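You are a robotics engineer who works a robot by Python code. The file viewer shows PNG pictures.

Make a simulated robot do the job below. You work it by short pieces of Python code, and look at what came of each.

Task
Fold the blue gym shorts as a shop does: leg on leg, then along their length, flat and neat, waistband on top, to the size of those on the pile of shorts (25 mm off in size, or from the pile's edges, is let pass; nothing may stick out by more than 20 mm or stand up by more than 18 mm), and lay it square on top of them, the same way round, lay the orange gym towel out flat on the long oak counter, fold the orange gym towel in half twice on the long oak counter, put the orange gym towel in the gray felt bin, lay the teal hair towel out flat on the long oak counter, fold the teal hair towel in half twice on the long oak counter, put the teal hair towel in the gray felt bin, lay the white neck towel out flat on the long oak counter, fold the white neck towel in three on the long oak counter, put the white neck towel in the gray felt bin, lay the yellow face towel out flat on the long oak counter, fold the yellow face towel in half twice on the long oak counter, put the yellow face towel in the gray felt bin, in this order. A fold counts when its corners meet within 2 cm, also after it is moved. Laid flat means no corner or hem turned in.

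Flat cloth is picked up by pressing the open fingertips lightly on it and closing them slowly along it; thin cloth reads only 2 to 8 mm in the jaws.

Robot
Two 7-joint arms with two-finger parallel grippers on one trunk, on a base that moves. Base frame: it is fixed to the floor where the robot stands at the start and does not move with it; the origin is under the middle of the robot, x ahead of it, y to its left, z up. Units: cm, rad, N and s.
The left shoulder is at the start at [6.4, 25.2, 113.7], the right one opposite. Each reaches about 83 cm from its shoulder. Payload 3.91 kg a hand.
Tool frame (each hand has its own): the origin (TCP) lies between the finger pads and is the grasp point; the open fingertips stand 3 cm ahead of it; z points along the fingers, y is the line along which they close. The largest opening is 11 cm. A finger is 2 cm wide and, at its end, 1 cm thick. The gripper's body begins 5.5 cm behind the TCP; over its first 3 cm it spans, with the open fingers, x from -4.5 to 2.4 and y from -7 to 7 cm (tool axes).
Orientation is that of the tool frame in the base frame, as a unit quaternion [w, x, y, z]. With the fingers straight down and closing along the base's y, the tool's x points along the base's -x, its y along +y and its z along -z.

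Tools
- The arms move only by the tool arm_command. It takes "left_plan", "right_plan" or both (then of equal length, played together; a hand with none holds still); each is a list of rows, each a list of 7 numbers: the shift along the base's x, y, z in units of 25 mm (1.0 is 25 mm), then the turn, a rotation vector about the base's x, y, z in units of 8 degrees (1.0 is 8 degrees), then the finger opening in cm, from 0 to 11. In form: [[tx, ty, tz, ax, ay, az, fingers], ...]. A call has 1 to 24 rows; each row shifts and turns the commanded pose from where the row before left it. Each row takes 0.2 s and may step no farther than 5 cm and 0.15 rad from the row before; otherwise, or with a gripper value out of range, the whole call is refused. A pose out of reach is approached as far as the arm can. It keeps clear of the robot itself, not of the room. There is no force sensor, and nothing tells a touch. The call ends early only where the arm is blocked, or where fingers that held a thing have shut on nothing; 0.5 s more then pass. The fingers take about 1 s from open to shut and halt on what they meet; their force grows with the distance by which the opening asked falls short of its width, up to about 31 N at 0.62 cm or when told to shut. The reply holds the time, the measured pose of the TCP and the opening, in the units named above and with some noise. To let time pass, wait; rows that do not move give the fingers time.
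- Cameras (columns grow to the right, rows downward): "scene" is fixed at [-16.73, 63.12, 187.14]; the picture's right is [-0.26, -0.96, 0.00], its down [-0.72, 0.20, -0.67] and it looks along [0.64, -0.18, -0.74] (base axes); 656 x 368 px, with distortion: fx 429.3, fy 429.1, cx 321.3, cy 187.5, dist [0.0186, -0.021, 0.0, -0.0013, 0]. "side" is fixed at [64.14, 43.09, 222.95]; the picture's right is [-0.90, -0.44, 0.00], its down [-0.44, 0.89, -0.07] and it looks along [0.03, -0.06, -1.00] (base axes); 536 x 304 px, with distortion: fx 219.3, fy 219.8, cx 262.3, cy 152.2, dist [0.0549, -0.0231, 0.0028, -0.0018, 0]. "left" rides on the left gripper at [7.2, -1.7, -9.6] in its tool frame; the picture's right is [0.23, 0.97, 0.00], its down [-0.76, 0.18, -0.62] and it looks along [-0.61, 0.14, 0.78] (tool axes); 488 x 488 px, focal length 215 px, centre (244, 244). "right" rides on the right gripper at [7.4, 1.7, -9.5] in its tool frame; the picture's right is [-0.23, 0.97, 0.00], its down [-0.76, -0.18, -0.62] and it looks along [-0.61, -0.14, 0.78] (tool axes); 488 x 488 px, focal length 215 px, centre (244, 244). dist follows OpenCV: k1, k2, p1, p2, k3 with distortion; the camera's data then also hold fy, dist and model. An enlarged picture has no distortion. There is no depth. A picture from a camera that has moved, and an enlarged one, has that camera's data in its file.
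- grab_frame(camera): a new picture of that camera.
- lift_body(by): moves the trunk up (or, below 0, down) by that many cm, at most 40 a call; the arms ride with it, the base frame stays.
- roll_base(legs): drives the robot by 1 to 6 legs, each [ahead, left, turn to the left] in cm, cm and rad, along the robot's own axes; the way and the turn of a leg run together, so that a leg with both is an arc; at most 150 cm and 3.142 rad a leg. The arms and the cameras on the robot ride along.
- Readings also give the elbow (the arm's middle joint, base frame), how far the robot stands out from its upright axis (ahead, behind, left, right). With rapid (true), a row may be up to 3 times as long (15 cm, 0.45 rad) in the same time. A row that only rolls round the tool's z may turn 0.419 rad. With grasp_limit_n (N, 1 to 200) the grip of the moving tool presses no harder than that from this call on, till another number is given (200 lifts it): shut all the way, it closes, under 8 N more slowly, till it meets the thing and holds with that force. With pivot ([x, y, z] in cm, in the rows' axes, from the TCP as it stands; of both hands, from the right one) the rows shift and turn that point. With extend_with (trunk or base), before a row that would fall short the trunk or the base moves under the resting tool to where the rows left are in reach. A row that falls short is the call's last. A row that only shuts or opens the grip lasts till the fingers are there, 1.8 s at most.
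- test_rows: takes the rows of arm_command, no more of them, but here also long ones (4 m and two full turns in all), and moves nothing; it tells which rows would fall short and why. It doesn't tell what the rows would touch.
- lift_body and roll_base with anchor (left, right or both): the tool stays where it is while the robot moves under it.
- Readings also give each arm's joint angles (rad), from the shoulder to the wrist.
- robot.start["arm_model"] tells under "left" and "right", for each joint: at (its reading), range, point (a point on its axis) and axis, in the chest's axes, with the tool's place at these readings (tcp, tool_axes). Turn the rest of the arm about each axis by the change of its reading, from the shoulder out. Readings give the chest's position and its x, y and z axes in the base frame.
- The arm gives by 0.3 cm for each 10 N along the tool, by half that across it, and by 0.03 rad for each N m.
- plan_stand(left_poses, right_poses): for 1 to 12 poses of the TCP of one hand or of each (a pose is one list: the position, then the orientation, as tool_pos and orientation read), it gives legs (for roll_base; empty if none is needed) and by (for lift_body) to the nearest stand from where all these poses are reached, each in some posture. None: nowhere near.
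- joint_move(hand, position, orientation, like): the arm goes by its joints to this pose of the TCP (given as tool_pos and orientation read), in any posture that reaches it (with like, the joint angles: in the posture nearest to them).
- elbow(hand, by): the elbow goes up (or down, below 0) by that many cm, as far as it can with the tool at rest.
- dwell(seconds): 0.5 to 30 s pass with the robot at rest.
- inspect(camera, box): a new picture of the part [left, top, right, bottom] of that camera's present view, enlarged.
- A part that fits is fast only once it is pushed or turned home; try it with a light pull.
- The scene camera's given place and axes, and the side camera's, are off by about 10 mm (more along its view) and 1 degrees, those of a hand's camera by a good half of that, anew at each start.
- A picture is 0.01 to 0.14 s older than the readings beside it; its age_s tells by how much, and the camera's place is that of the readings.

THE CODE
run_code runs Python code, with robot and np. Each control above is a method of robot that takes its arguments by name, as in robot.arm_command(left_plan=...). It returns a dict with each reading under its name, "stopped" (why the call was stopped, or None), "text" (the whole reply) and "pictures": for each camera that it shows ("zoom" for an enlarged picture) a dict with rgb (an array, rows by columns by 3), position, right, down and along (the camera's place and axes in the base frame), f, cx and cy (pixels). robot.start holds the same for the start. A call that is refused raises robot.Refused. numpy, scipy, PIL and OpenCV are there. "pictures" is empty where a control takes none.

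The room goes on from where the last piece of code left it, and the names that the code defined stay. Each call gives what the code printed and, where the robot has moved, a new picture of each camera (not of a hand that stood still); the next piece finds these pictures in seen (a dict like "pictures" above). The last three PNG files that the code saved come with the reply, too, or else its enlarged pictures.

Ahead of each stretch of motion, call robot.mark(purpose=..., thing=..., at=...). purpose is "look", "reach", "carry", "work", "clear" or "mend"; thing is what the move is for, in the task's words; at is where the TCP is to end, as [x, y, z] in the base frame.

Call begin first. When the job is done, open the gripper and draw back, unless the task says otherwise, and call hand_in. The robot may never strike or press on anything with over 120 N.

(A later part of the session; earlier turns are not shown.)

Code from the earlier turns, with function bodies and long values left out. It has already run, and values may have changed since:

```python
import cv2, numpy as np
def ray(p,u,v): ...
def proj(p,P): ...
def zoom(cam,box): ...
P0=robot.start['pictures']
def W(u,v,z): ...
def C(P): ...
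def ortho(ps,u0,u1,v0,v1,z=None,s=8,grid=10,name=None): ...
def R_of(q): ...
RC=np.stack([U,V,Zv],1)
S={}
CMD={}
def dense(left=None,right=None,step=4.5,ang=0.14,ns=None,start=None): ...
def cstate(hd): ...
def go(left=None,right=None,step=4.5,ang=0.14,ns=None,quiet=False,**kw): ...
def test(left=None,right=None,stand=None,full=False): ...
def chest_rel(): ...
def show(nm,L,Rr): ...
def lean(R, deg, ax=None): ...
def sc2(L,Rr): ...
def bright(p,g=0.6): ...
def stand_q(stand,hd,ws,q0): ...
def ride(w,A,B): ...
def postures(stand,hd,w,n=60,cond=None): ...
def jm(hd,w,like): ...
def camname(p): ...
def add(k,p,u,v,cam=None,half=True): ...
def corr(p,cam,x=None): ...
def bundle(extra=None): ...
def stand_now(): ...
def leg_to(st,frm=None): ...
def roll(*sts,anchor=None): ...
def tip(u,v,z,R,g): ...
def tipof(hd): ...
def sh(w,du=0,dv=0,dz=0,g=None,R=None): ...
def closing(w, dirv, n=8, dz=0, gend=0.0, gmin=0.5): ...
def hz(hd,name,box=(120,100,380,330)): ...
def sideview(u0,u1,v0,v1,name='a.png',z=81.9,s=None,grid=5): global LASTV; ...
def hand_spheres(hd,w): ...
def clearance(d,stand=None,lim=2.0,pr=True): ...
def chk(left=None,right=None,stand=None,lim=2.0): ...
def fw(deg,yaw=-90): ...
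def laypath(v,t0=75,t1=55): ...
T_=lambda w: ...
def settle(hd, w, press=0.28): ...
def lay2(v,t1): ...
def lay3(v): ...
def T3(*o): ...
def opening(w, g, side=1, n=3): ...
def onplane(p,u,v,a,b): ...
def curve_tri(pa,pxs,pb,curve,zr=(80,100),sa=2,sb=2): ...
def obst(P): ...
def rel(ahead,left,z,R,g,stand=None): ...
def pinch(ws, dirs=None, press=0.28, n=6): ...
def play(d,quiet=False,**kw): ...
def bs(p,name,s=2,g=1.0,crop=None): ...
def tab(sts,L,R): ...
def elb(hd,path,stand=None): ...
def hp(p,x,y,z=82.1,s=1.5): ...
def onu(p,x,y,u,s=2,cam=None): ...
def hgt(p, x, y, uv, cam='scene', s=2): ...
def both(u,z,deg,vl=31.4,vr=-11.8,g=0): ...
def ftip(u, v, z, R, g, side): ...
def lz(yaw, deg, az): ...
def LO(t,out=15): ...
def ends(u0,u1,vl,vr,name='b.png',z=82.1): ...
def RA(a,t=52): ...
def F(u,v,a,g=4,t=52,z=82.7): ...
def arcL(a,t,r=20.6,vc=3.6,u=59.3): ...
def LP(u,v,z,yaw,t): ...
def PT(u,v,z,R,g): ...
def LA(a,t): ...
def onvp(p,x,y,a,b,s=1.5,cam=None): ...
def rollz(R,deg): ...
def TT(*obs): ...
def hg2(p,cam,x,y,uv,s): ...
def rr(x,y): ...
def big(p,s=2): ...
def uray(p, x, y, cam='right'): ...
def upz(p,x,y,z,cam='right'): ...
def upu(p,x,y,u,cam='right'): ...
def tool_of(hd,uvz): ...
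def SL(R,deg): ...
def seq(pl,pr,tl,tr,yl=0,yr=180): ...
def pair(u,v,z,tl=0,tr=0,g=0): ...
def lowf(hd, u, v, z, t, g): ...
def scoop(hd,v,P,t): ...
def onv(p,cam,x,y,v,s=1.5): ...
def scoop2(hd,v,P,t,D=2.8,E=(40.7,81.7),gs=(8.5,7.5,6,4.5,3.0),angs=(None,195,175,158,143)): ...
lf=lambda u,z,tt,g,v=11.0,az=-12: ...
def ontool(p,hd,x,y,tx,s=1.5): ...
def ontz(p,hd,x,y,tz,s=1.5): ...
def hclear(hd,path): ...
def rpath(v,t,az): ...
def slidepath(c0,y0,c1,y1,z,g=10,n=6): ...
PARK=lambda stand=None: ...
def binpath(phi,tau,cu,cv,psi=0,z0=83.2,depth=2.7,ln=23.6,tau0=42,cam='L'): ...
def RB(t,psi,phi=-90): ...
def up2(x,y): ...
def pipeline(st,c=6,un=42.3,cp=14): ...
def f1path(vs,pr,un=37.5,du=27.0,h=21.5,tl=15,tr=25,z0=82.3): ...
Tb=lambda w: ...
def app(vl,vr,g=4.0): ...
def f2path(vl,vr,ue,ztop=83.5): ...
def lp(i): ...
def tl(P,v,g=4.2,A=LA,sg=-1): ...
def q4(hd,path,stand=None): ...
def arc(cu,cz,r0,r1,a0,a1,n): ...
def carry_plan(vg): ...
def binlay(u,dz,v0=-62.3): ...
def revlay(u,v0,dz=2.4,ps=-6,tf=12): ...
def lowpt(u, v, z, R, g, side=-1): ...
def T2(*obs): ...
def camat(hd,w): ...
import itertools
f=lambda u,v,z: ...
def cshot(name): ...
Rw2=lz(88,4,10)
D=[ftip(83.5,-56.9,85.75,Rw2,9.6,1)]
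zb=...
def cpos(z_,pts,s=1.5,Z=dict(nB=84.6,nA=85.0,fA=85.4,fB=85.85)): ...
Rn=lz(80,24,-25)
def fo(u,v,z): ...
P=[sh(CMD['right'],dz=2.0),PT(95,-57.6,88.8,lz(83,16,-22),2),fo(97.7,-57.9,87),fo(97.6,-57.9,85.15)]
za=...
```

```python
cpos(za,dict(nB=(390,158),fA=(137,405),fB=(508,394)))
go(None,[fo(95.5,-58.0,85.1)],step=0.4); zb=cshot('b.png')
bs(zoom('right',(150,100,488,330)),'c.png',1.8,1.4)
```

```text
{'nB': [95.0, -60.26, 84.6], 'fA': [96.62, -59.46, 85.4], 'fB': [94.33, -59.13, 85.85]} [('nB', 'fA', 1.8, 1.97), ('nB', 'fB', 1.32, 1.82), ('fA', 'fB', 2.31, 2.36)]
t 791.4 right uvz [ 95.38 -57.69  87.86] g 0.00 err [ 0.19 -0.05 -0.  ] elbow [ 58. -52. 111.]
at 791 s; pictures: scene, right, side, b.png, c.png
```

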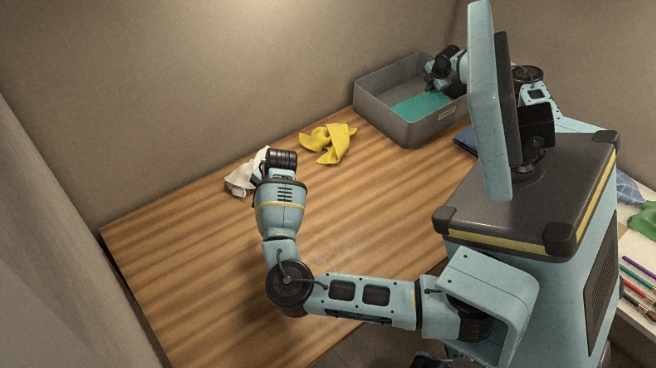

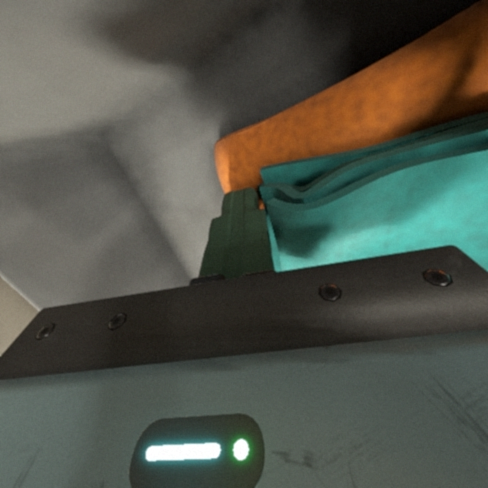

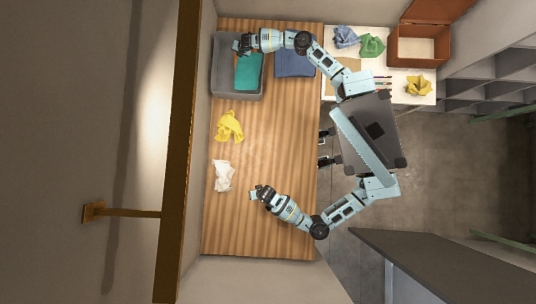

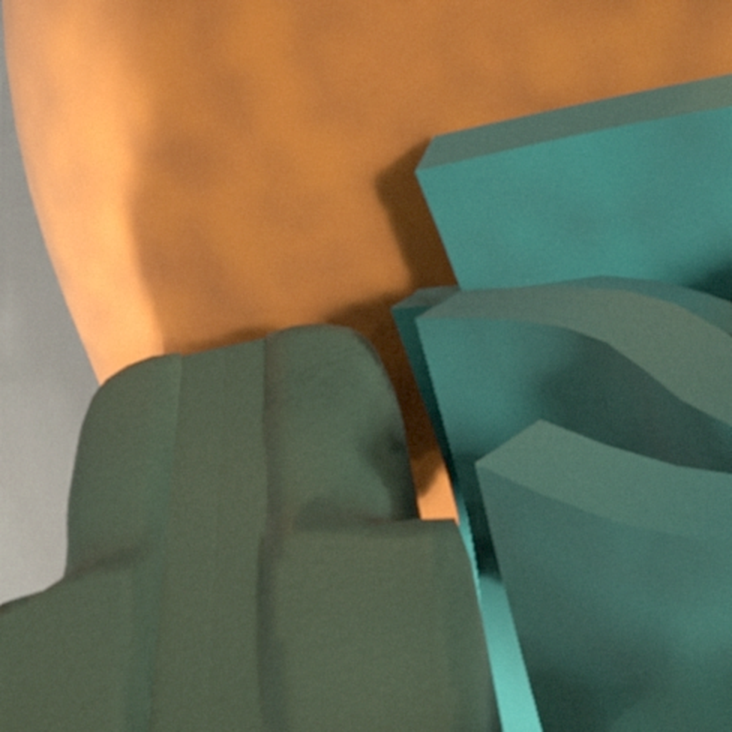

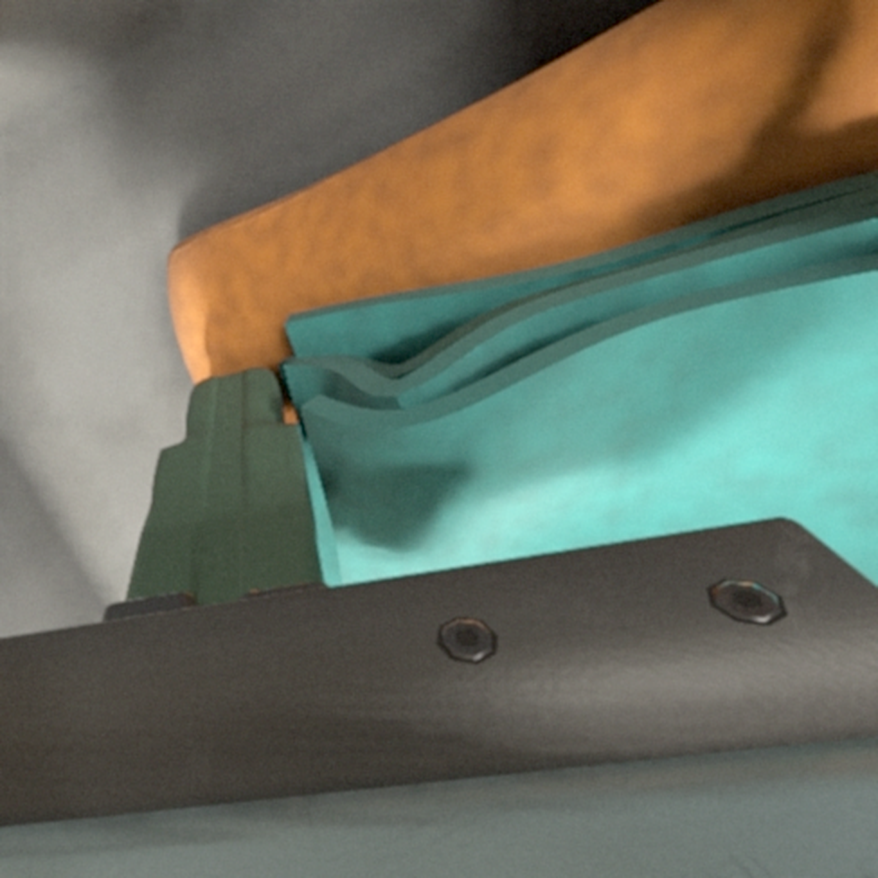

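```python
go(None,[fo(96.6,-58.0,85.5),fo(96.6,-58,87.6)],step=[0.5,1.2]); zb=cshot('b.png')
bs(zoom('right',(150,100,488,330)),'c.png',1.8,1.4)
```

```text
t 792.8 right uvz [ 96.46 -57.69  90.38] g 0.00 err [ 0.18 -0.05  0.02] elbow [ 59. -51. 112.]
at 793 s; pictures: scene, right, side, b.png, c.png
```

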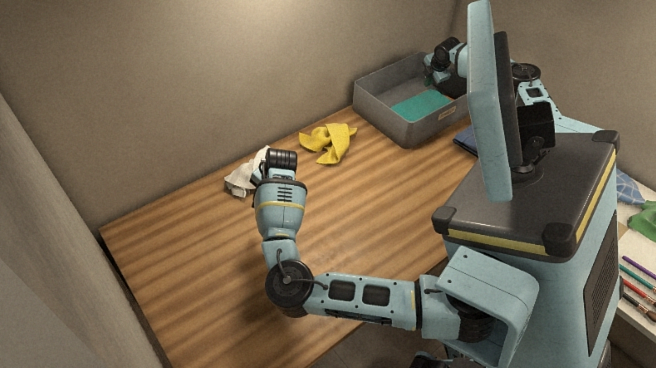

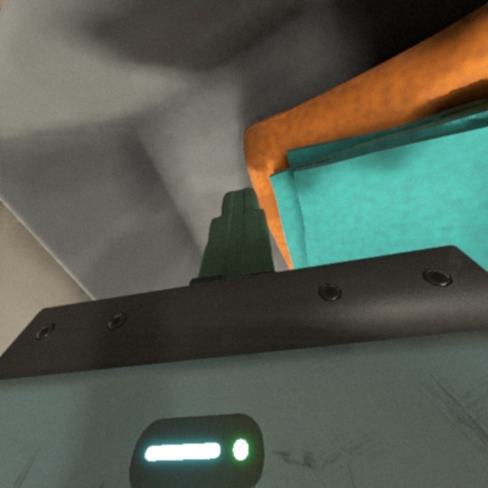

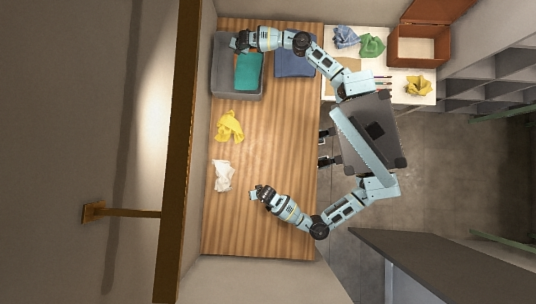

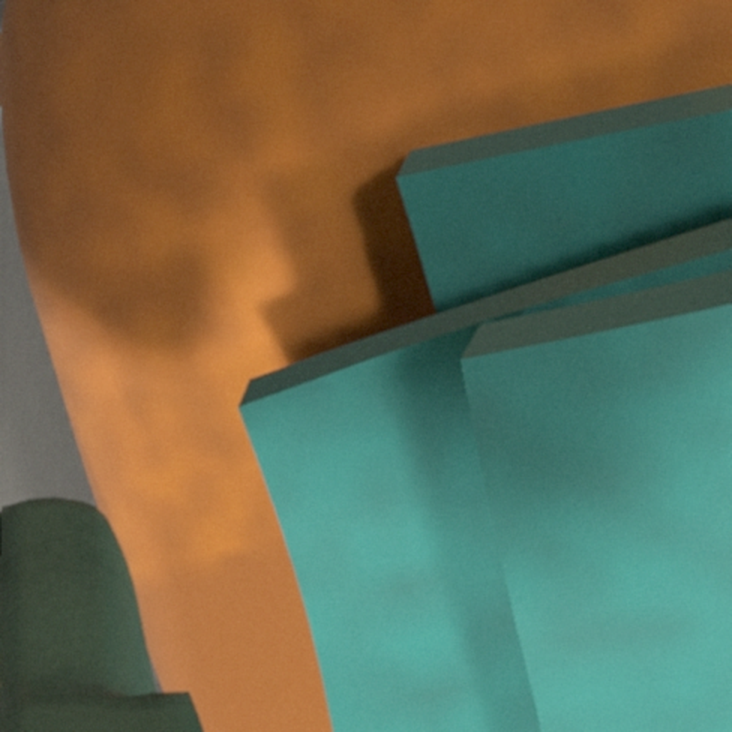

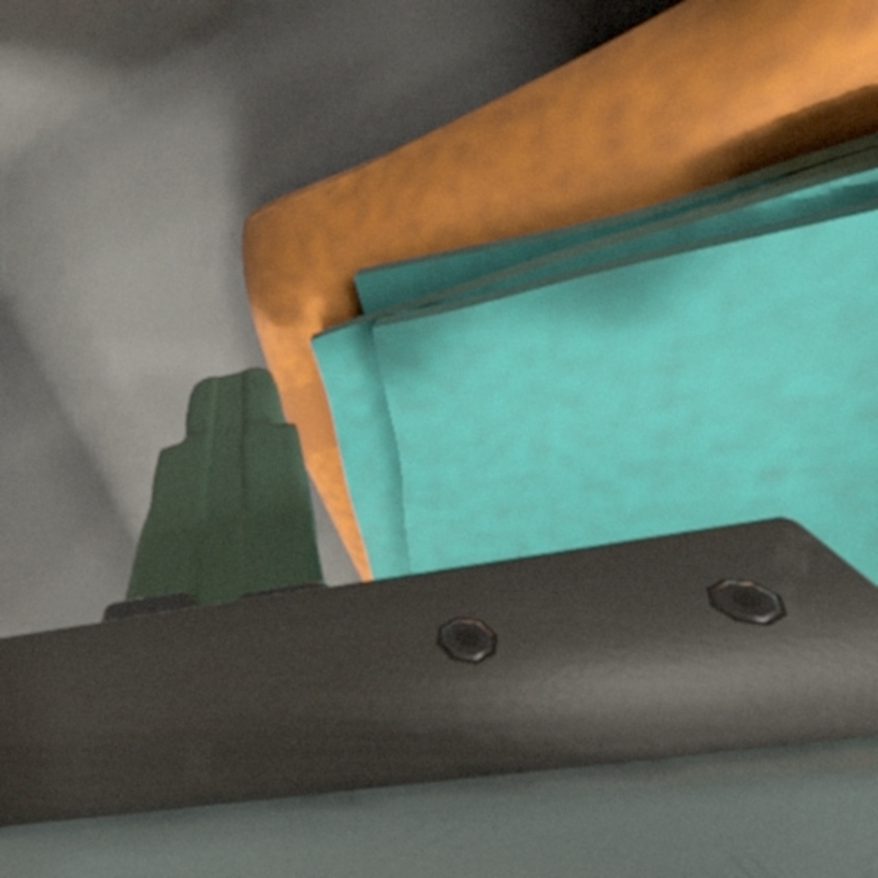

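```python
c=cpos(zb,dict(nB=(396,178),fA=(239,406),fB=(461,358)))
sideview(88,100,-63,-52,'a.png',z=86,s=70,grid=1)
q=proj(P0['scene'],W(94,-57,86)); x,y=q
p4=zoom('scene',(int(x-16),int(y-10),int(x+20),int(y+12))); bs(p4,'c.png',1.5,1.3)
```

```text
{'nB': [94.85, -60.32, 84.6], 'fA': [96.11, -59.29, 85.4], 'fB': [94.35, -59.3, 85.85]} [('nB', 'fA', 1.63, 1.82), ('nB', 'fB', 1.14, 1.69), ('fA', 'fB', 1.77, 1.82)]
at 793 s; pictures: a.png, c.png
```

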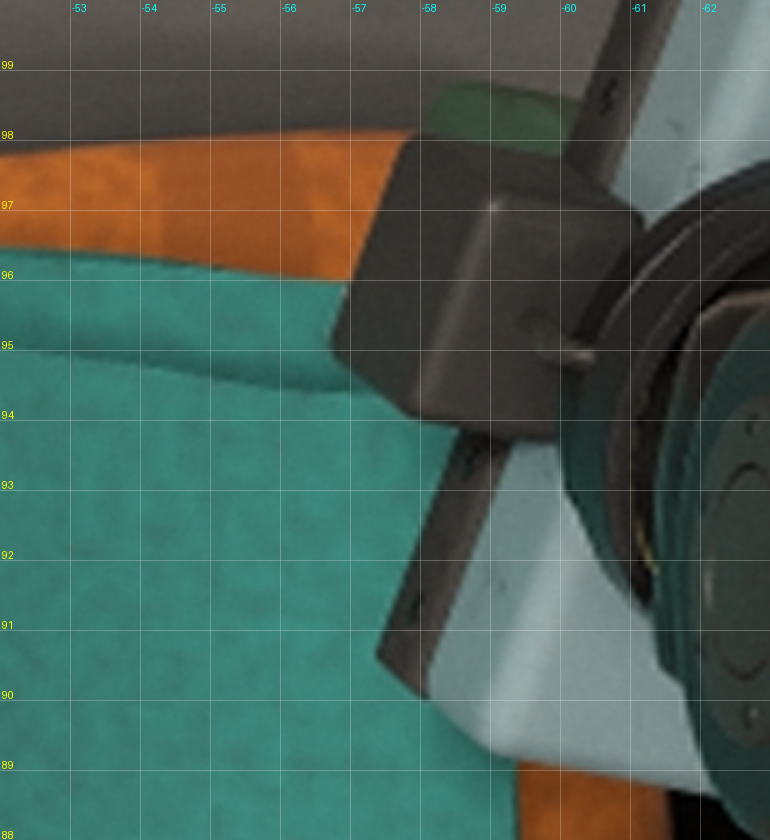

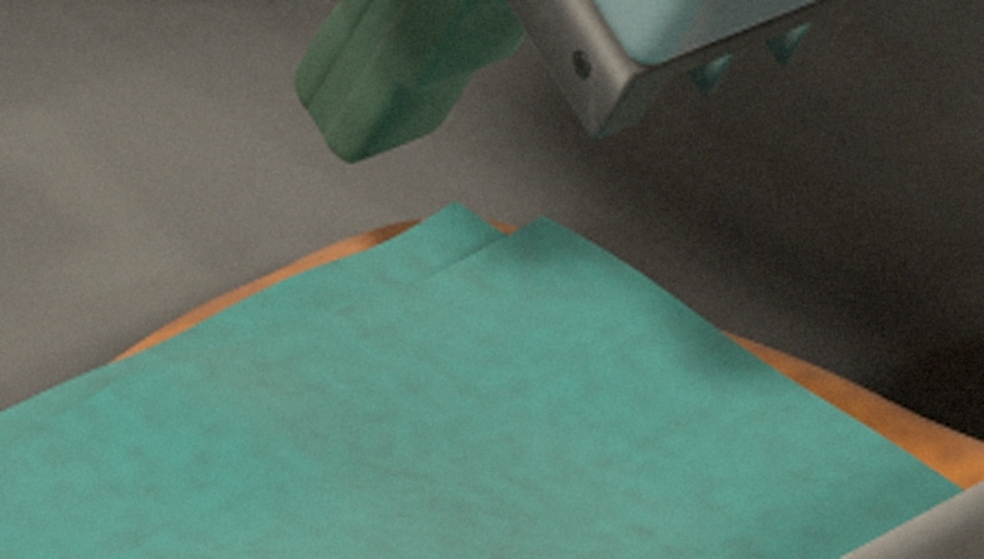

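```python
P=[fo(92.6,-57.6,87.4),fo(92.5,-57.6,85.85),fo(93.25,-57.7,85.85),fo(93.3,-57.7,87.2),fo(94.5,-57.6,89.5)]
print(hclear('right',dense(None,P,step=1)['right']))
if chk(None,P):
    go(None,P,step=[2,0.7,0.3,0.7,1.5]); zb=cshot('b.png')
```

```text
(2.3, 'cam', 7)
t 795.8 right uvz [ 94.4  -57.23  92.25] g 0.00 err [ 0.21  0.01 -0.01] elbow [ 57. -53. 113.]
at 796 s; pictures: scene, right, side, b.png
```

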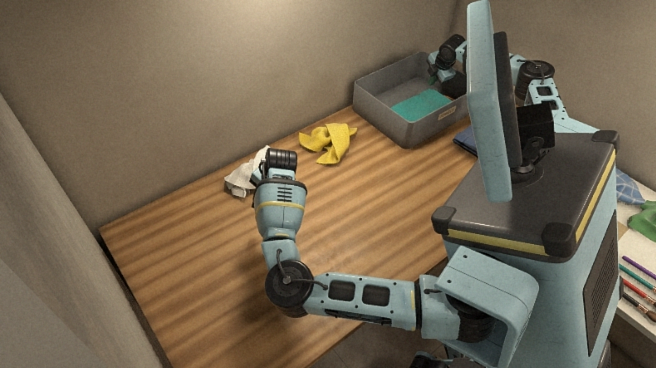

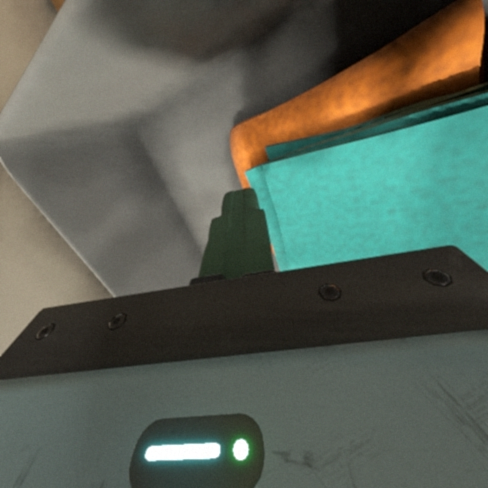

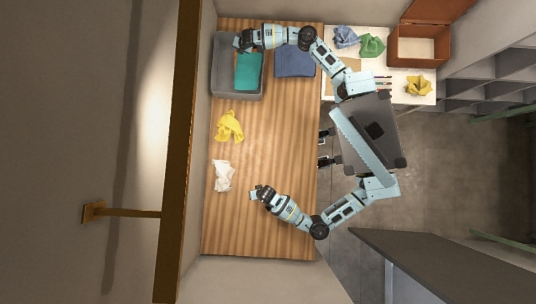

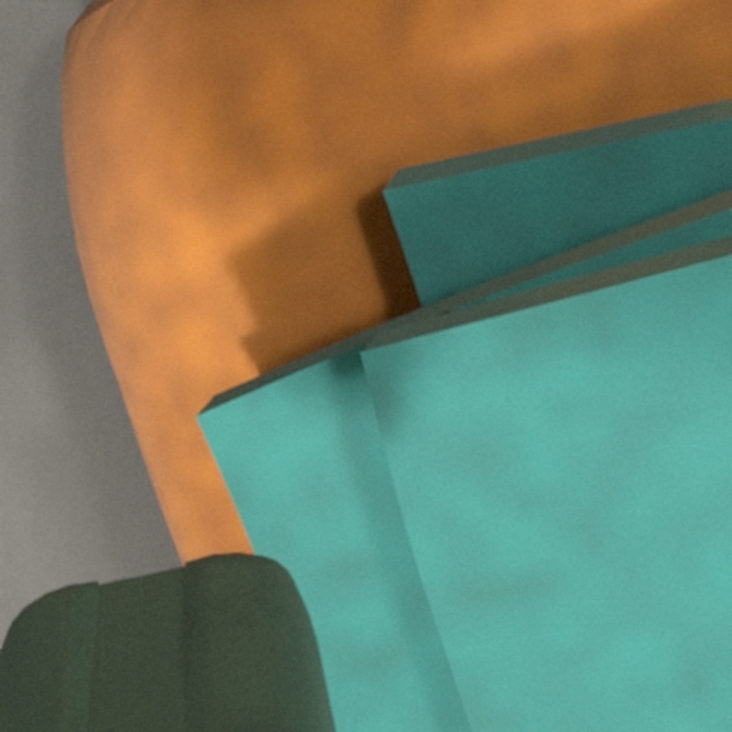

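```python
c=cpos(zb,dict(nB=(382,190),fA=(197,414),fB=(360,352)))
sideview(88,112,6,36,'a.png',z=83,s=34,grid=2)
q=proj(P0['scene'],W(100,21,84)); x,y=q
bs(zoom('scene',(int(x-38),int(y-32),int(x+38),int(y+26))),'c.png',1.5,0.9)
pw=zoom('left',(235,170,375,310)); bs(pw,'b.png',1.8,0.7)
print(cstate('left'),stand_now())
```

```text
{'nB': [94.82, -60.42, 84.6], 'fA': [96.66, -59.33, 85.4], 'fB': [94.87, -59.47, 85.85]} [('nB', 'fA', 2.14, 2.29), ('nB', 'fB', 0.94, 1.57), ('fA', 'fB', 1.79, 1.85)]
left uvz [79.14 28.45 96.  ] g 3.94 err [ 0.08 -0.08 -0.01] elbow [ 47.  42. 109.] (np.float64(21.61), np.float64(-5.48), np.float64(14.38))
at 796 s; pictures: a.png, c.png, b.png
```

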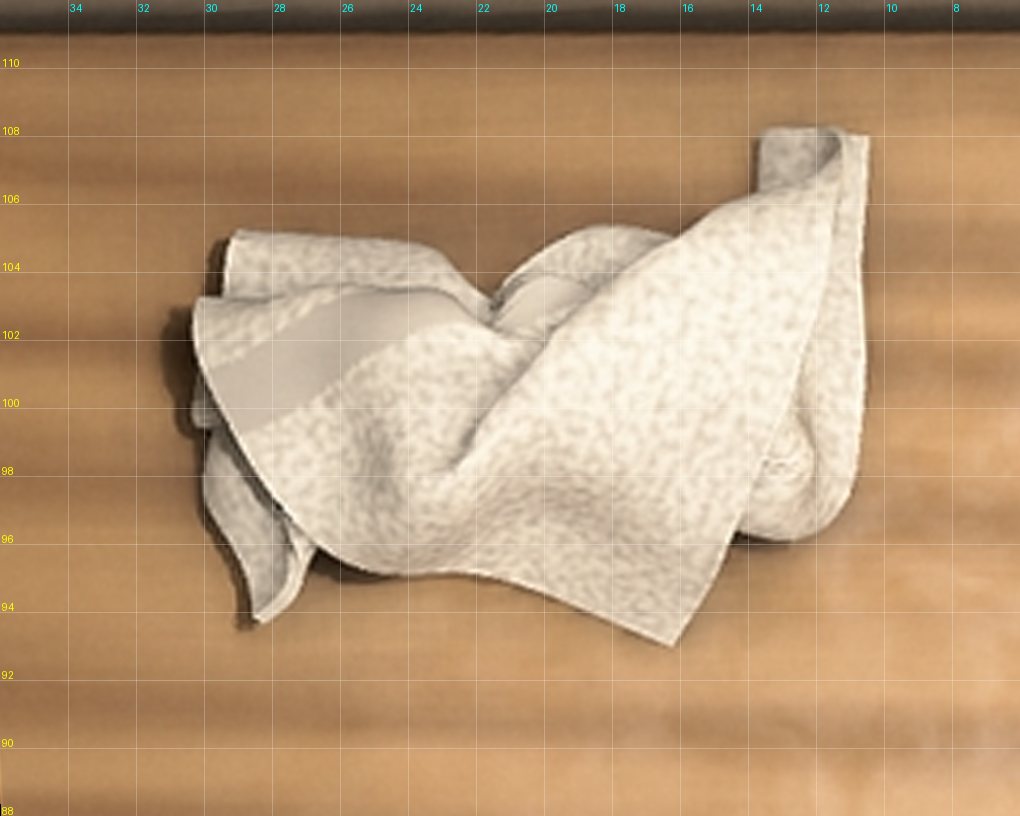

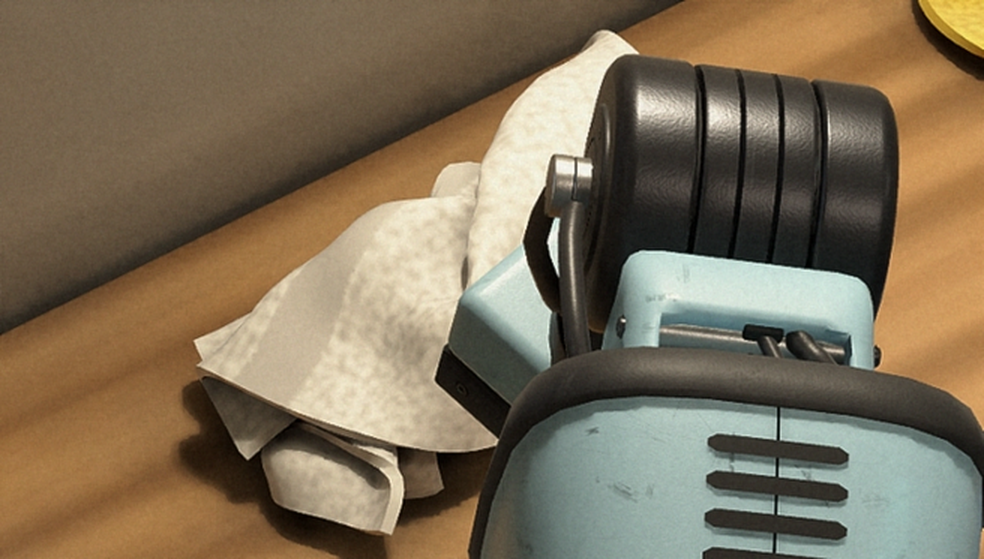

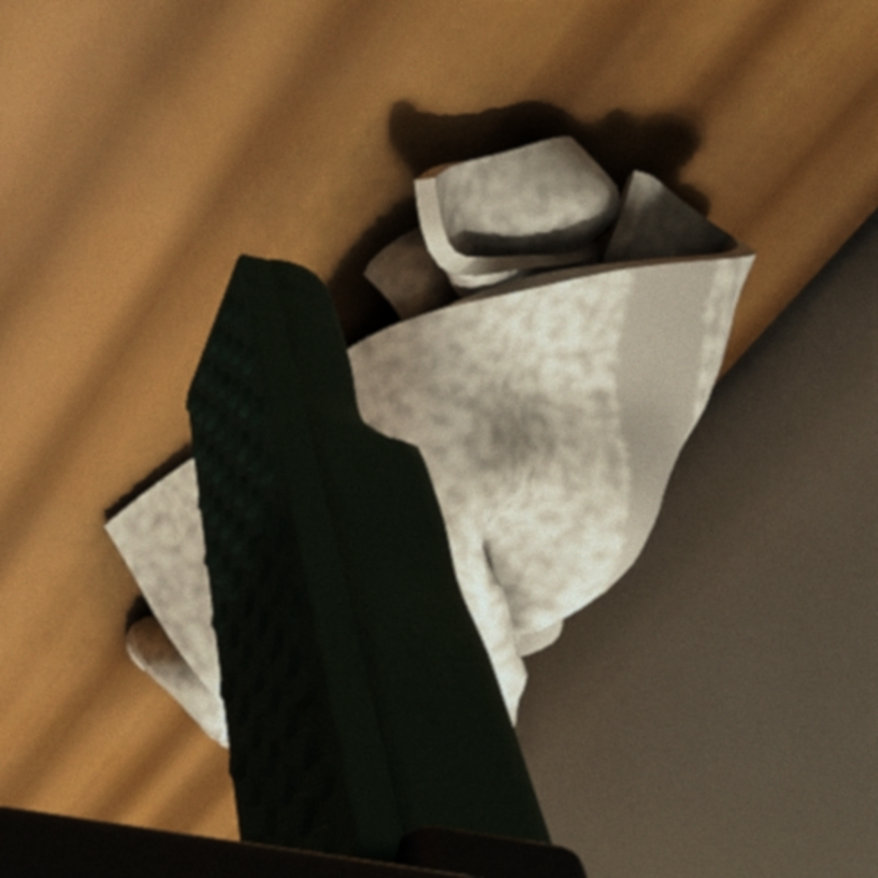

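```python
z9=zoom('right',(240,0,488,248)); bs(z9,'b.png',2,1.4)
q=corr(z9,'right'); print(C(q['position']))
ortho([q],80,98,-64,-55,z=85.6,s=50,grid=1,name='a.png')
```

```text
[ 88.27269654 -61.84184991 100.60627147]
at 796 s; pictures: b.png, a.png
```

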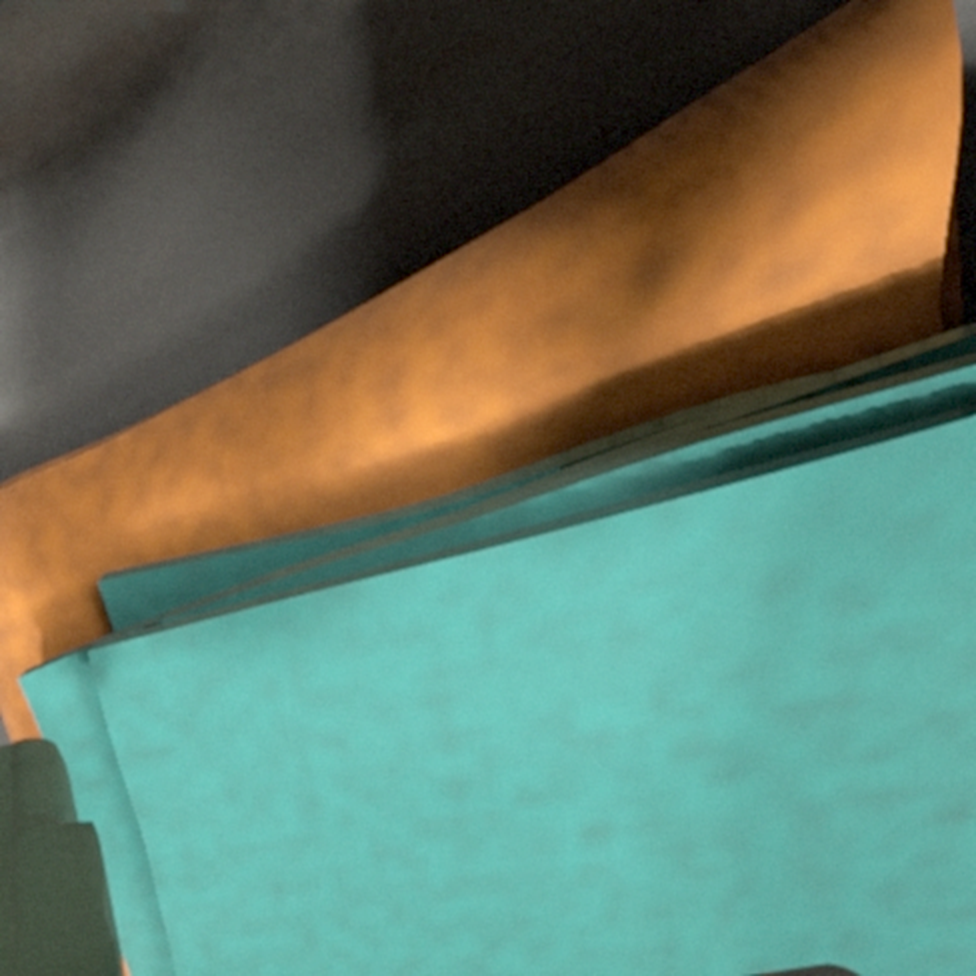

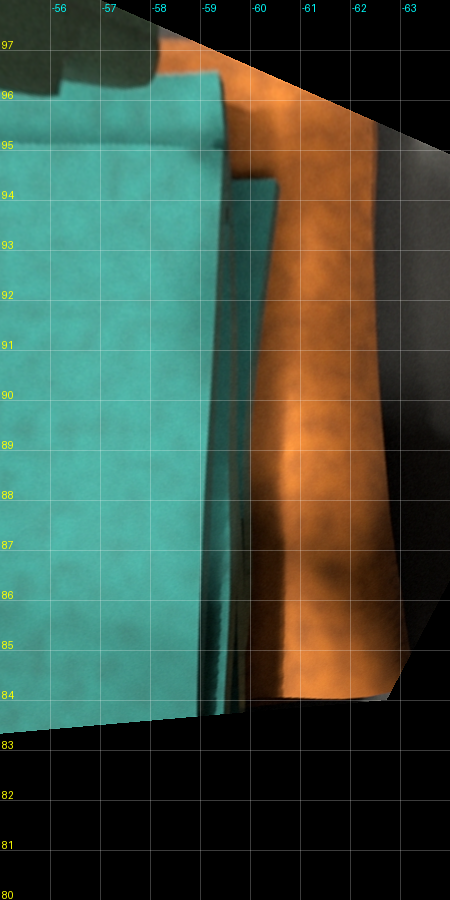

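```python
P=[fo(95.9,-56.9,86.6),fo(95.9,-56.9,84.8),fo(95.7,-58.2,84.75),fo(95.7,-58.2,86.2),fo(94.5,-58,88.6)]
print(hclear('right',dense(None,P,step=1)['right']))
if chk(None,P):
    go(None,P,step=[2,0.7,0.35,0.7,1.5]); zb=cshot('b.png')
    z9=zoom('right',(220,20,488,288)); bs(z9,'c.png',1.8,1.4)
```

```text
(1.1, 'cam', 7)
CLOSE {('right', 'bin'): (1.1, 'cam', 3)}
t 799.1 right uvz [ 94.35 -57.67  91.36] g 0.00 err [ 0.16 -0.03 -0.  ] elbow [ 57. -53. 113.]
at 799 s; pictures: scene, right, side, b.png, c.png
```

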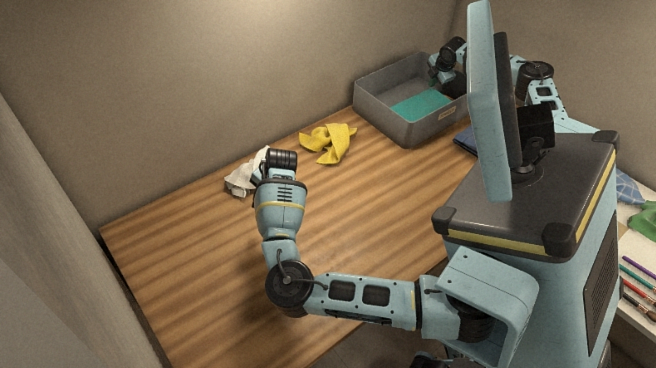

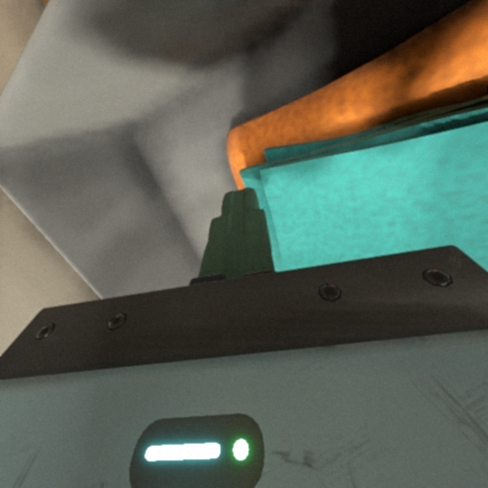

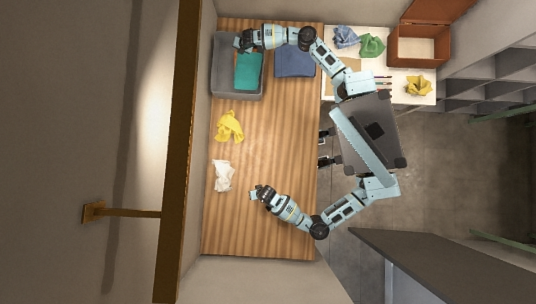

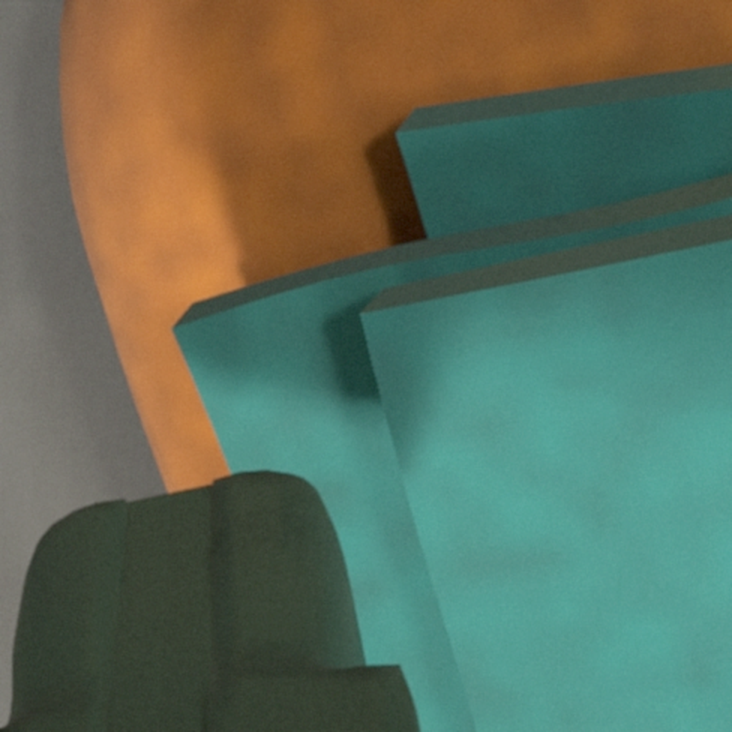

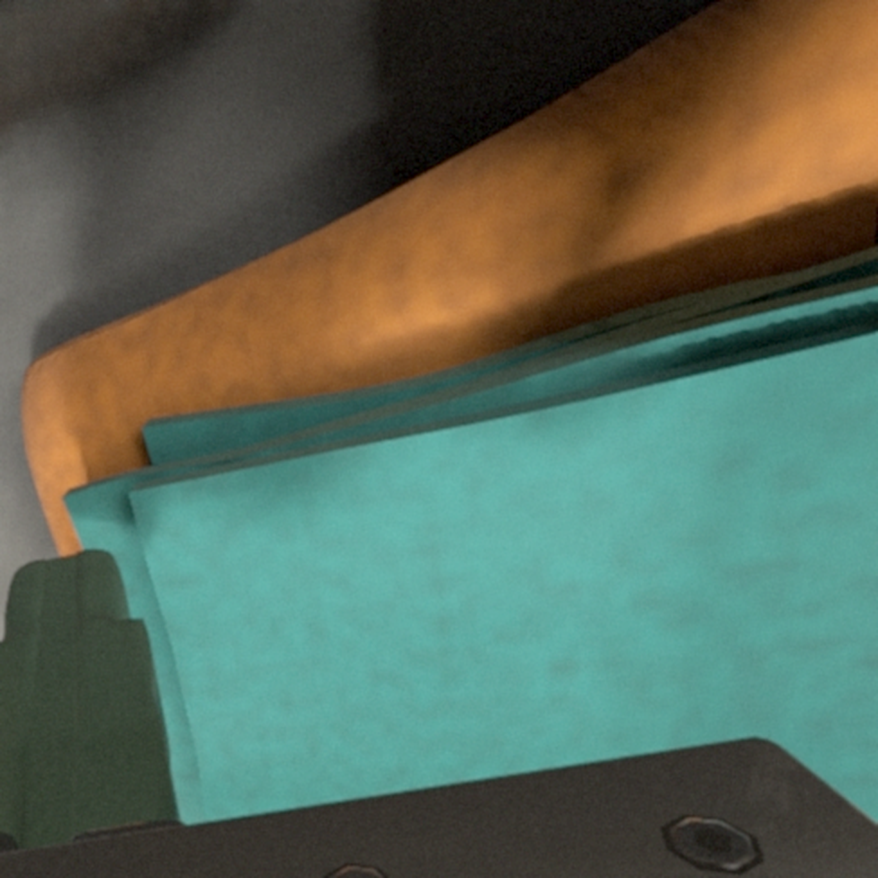

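```python
c=cpos(zb,dict(nB=(396,134),fA=(172,328),fB=(360,314)))
q=proj(P0['scene'],W(94,-57,86)); x,y=q
p4=zoom('scene',(int(x-16),int(y-10),int(x+20),int(y+12))); bs(p4,'c.png',1.5,1.3)
ortho([corr(z9,'right')],82,99,-64,-55,z=85.4,s=50,grid=1,name='a.png')
```

```text
{'nB': [94.58, -60.77, 84.6], 'fA': [96.57, -60.05, 85.4], 'fB': [94.76, -59.8, 85.85]} [('nB', 'fA', 2.12, 2.26), ('nB', 'fB', 0.99, 1.59), ('fA', 'fB', 1.83, 1.89)]
at 799 s; pictures: c.png, a.png
```

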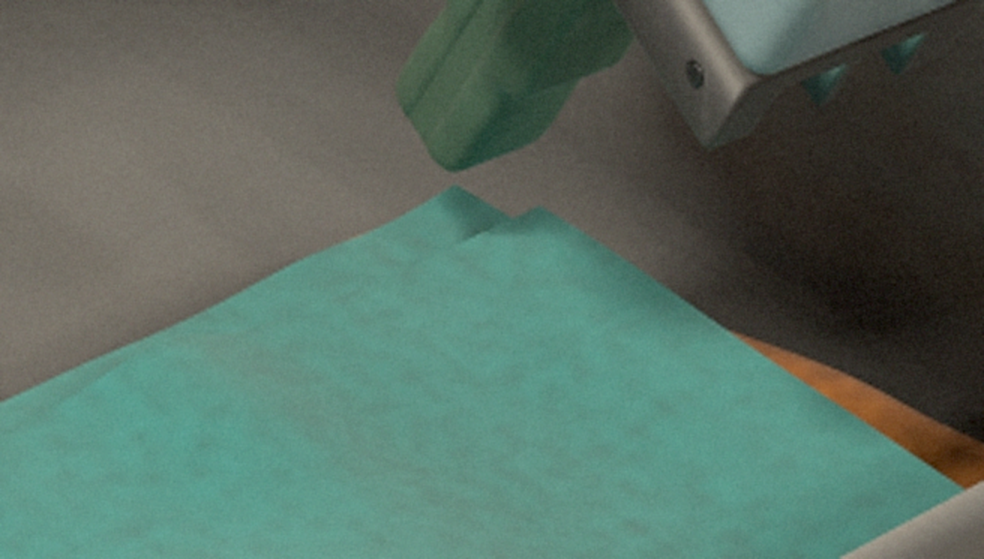

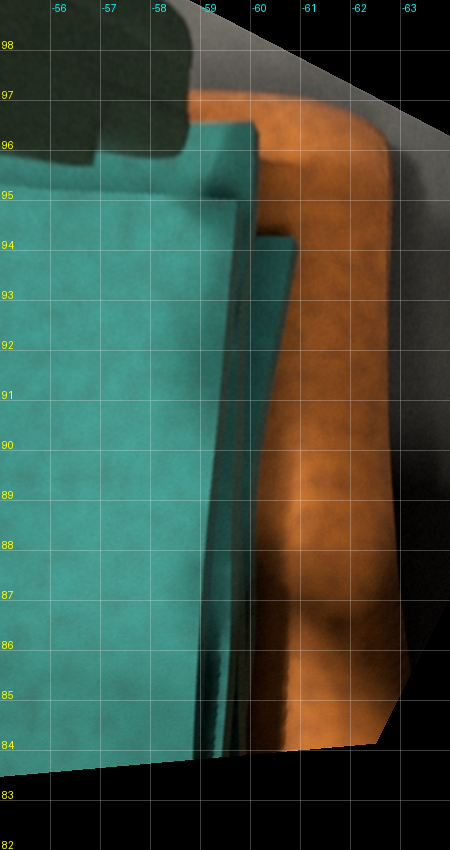

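```python
Rs=lz(88,12,-90)
g_=lambda u,v,z: PT(u,v,z,Rs,0)
P=[PT(91,-58.6,89,lz(84,15,-55),0),g_(87.6,-59.55,86.9)]; D=[g_(87.6,-59.55,85.2),g_(86.2,-59.55,85.3)]
print(hclear('right',dense(None,P+D,step=1)['right']))
if chk(None,P+D):
    go(None,P,step=1.5)
    za=zoom('right',(190,140,290,240)); bs(za,'b.png',2,1.4)
    z10=zoom('right',(100,100,400,280)); bs(z10,'c.png',2,1.4)
```

```text
(-0.1, 'body', 11)
CLOSE {('right', 'bin'): (-0.1, 'body', 5)}
at 799 s; pictures: scene, side
```

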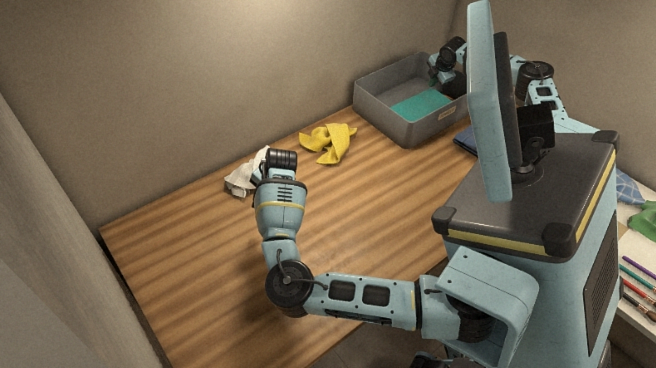

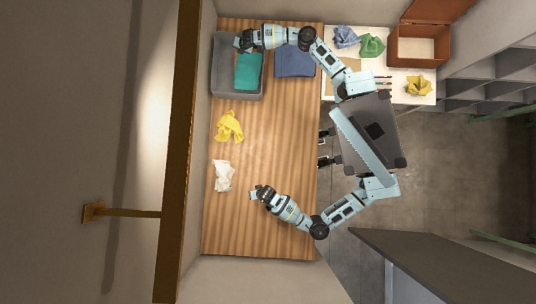

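```python
Rs=lz(88,14.5,-122)
P=[PT(91,-58.6,89,lz(84,14,-70),0),g_(87.8,-59.55,86.9)]; D=[g_(87.8,-59.55,85.2),g_(86.4,-59.55,85.3)]
print(hclear('right',dense(None,P+D,step=1)['right']))
if chk(None,P+D):
    go(None,P,step=1.5)
    za=zoom('right',(190,140,290,240)); bs(za,'b.png',2,1.4)
    z10=zoom('right',(100,100,400,280)); bs(z10,'c.png',2,1.4)
```

```text
(1.5, 'body', 11)
CLOSE {('right', 'bin'): (1.5, 'body', 6)}
t 800.8 right uvz [ 88.31 -58.97  89.78] g 0.00 err [ 0.11 -0.06 -0.02] elbow [ 61. -49. 112.]
at 801 s; pictures: scene, right, side, b.png, c.png
```

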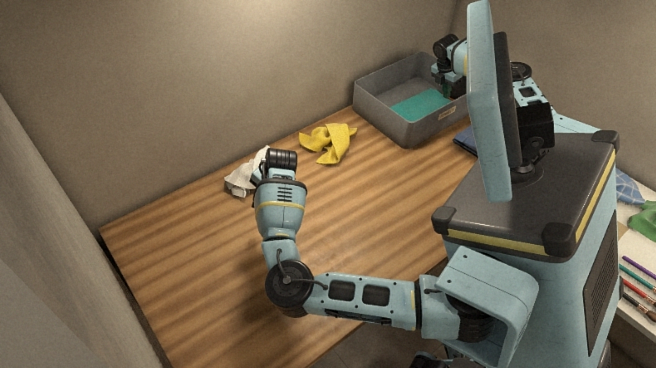

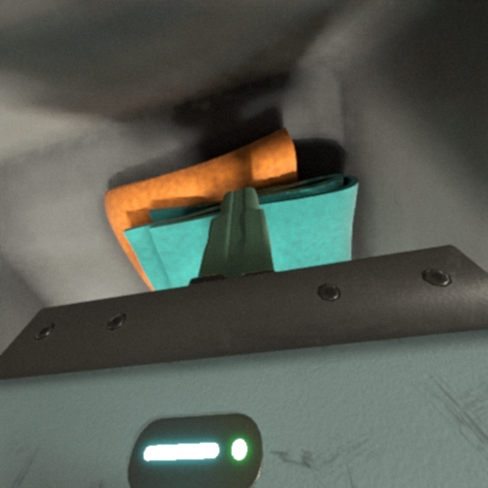

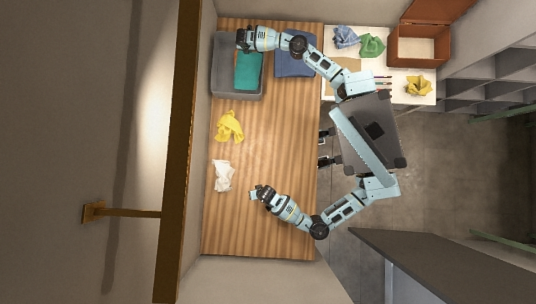

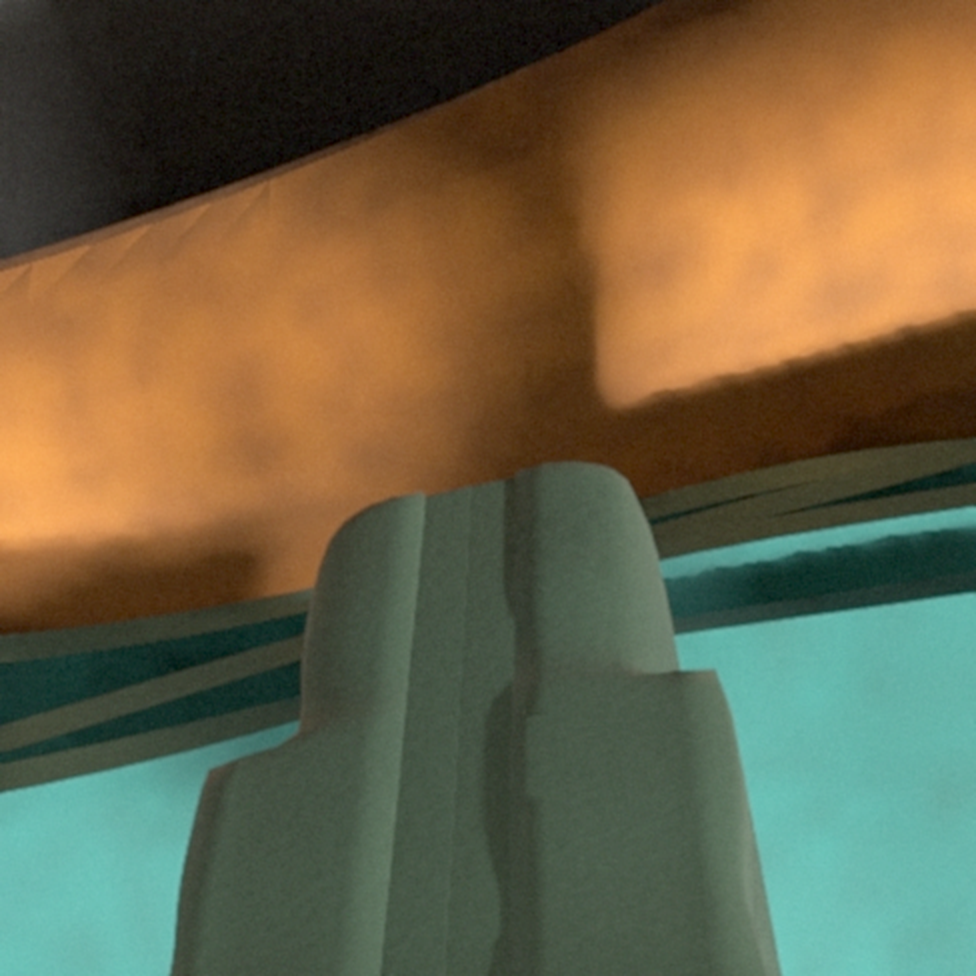

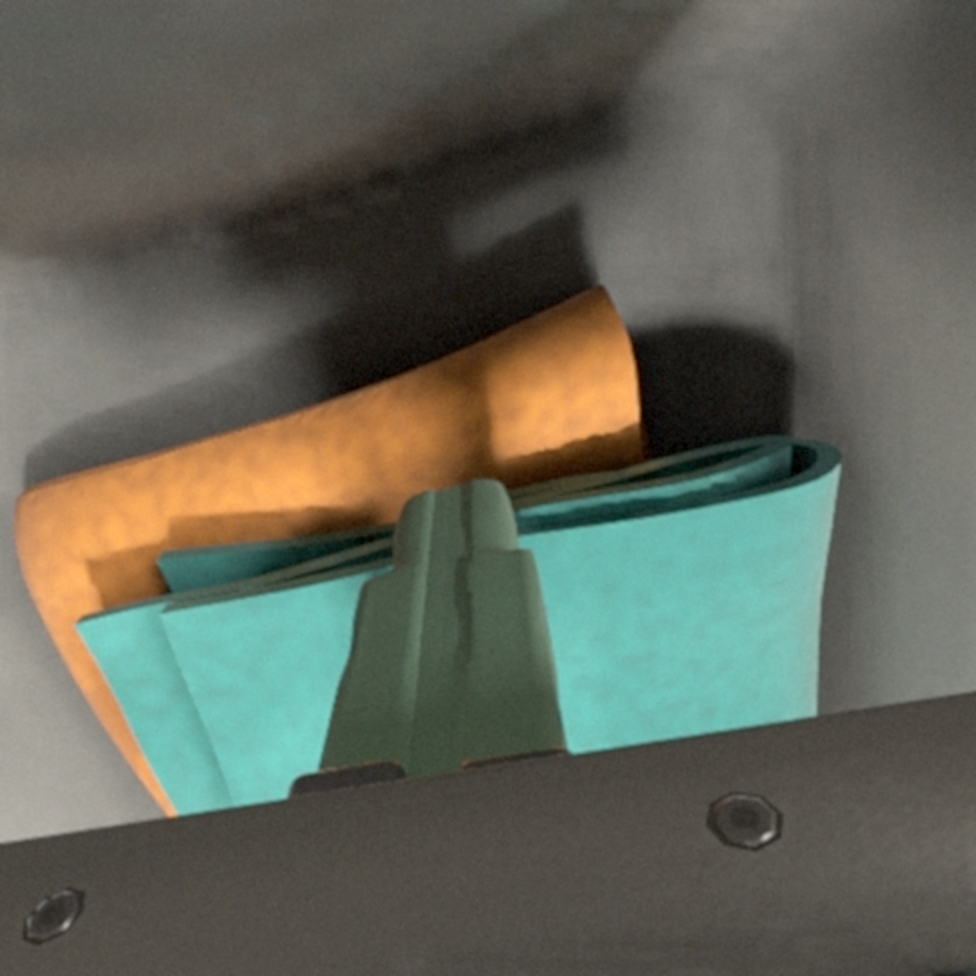

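```python
def plane(p,a,b,s):
    o,d1=ray(corr(p,'right'),(a[0]+.5)/s-.5,(a[1]+.5)/s-.5); o,d2=ray(corr(p,'right'),(b[0]+.5)/s-.5,(b[1]+.5)/s-.5)
    n=np.cross(d1,d2)@RC; return n,n@C(o)
def edge_at(u,A,B):
    return np.linalg.solve(np.array([A[0],B[0],[1,0,0]]),np.array([A[1],B[1],u])).round(2)
fBp=(plane(z9,(620,391),(878,330),1.8),plane(za,(680,632),(976,590),2)); fAp=(plane(z9,(620,346),(878,287),1.8),plane(za,(662,560),(976,506),2))
for u in (85,86,87): print('fB',edge_at(u,*fBp),'fA',edge_at(u,*fAp))
print('corners',T2((zb,'right',396,134,1.5),(z10,'right',158,558,2)),T2((zb,'right',172,328,1.5),(z10,'right',77,623,2)),T2((zb,'right',360,314,1.5),(z10,'right',162,614,2)))
R=R_of(S['right_orientation']);p=np.array(S['right_tool_pos'])
a=ontz(za,'right',470,486,3,2); print(a,C(p+R@a).round(2),C(p+R@(a-[1.84,0,0])).round(2))
```

```text
fB [ 85.   -58.45  83.23] fA [ 85.   -59.24  83.76]
fB [ 86.   -58.01  81.03] fA [ 86.   -59.25  83.28]
fB [ 87.   -57.57  78.83] fA [ 87.   -59.25  82.8 ]
corners [ 95.52 -60.54  82.31] [ 98.03 -59.64  82.79] [ 95.53 -59.46  83.83]
[1.47 0.09 3.  ] [ 87.82 -61.03  87.2 ] [ 87.85 -59.24  86.8 ]
at 801 s; pictures: none, as the robot has not moved
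```

```python
q=corr(za,'right'); print(C(q['position']))
print('fB',hp(q,680,632,86.3,2),hp(q,298,724,86.0,2)); print('fA',hp(q,662,560,85.6,2),hp(q,302,668,85.4,2))
q=corr(z9,'right'); print('z9 fB',hp(q,620,391,86.1,1.8),hp(q,878,330,86.9,1.8),'fA',hp(q,620,346,85.5,1.8),hp(q,878,287,86.1,1.8))
```

```text
[ 87.70761337 -63.39612271 100.15294537]
fB [ 86.73209636 -59.53385922] [ 89.42482982 -59.58617323]
fA [ 86.68130873 -59.8702231 ] [ 89.34105254 -59.80906216]
z9 fB [ 86.64944975 -59.17431569] [ 84.26033744 -59.23470886] fA [ 86.56538361 -59.6813807 ] [ 84.0587161  -59.56157679]
at 801 s; pictures: none, as the robot has not moved
```

```python
go(None,[g_(87.7,-59.9,86.4),g_(87.7,-59.9,85.2)],step=0.5)
za=zoom('right',(190,140,290,240)); bs(za,'b.png',1.6,1.4)
z10=zoom('right',(100,100,400,280)); bs(z10,'c.png',2,1.4)
```

```text
t 802.0 right uvz [ 88.23 -59.33  88.29] g 0.00 err [ 0.14 -0.06  0.19] elbow [ 61. -49. 112.]
at 802 s; pictures: scene, right, side, b.png, c.png
```

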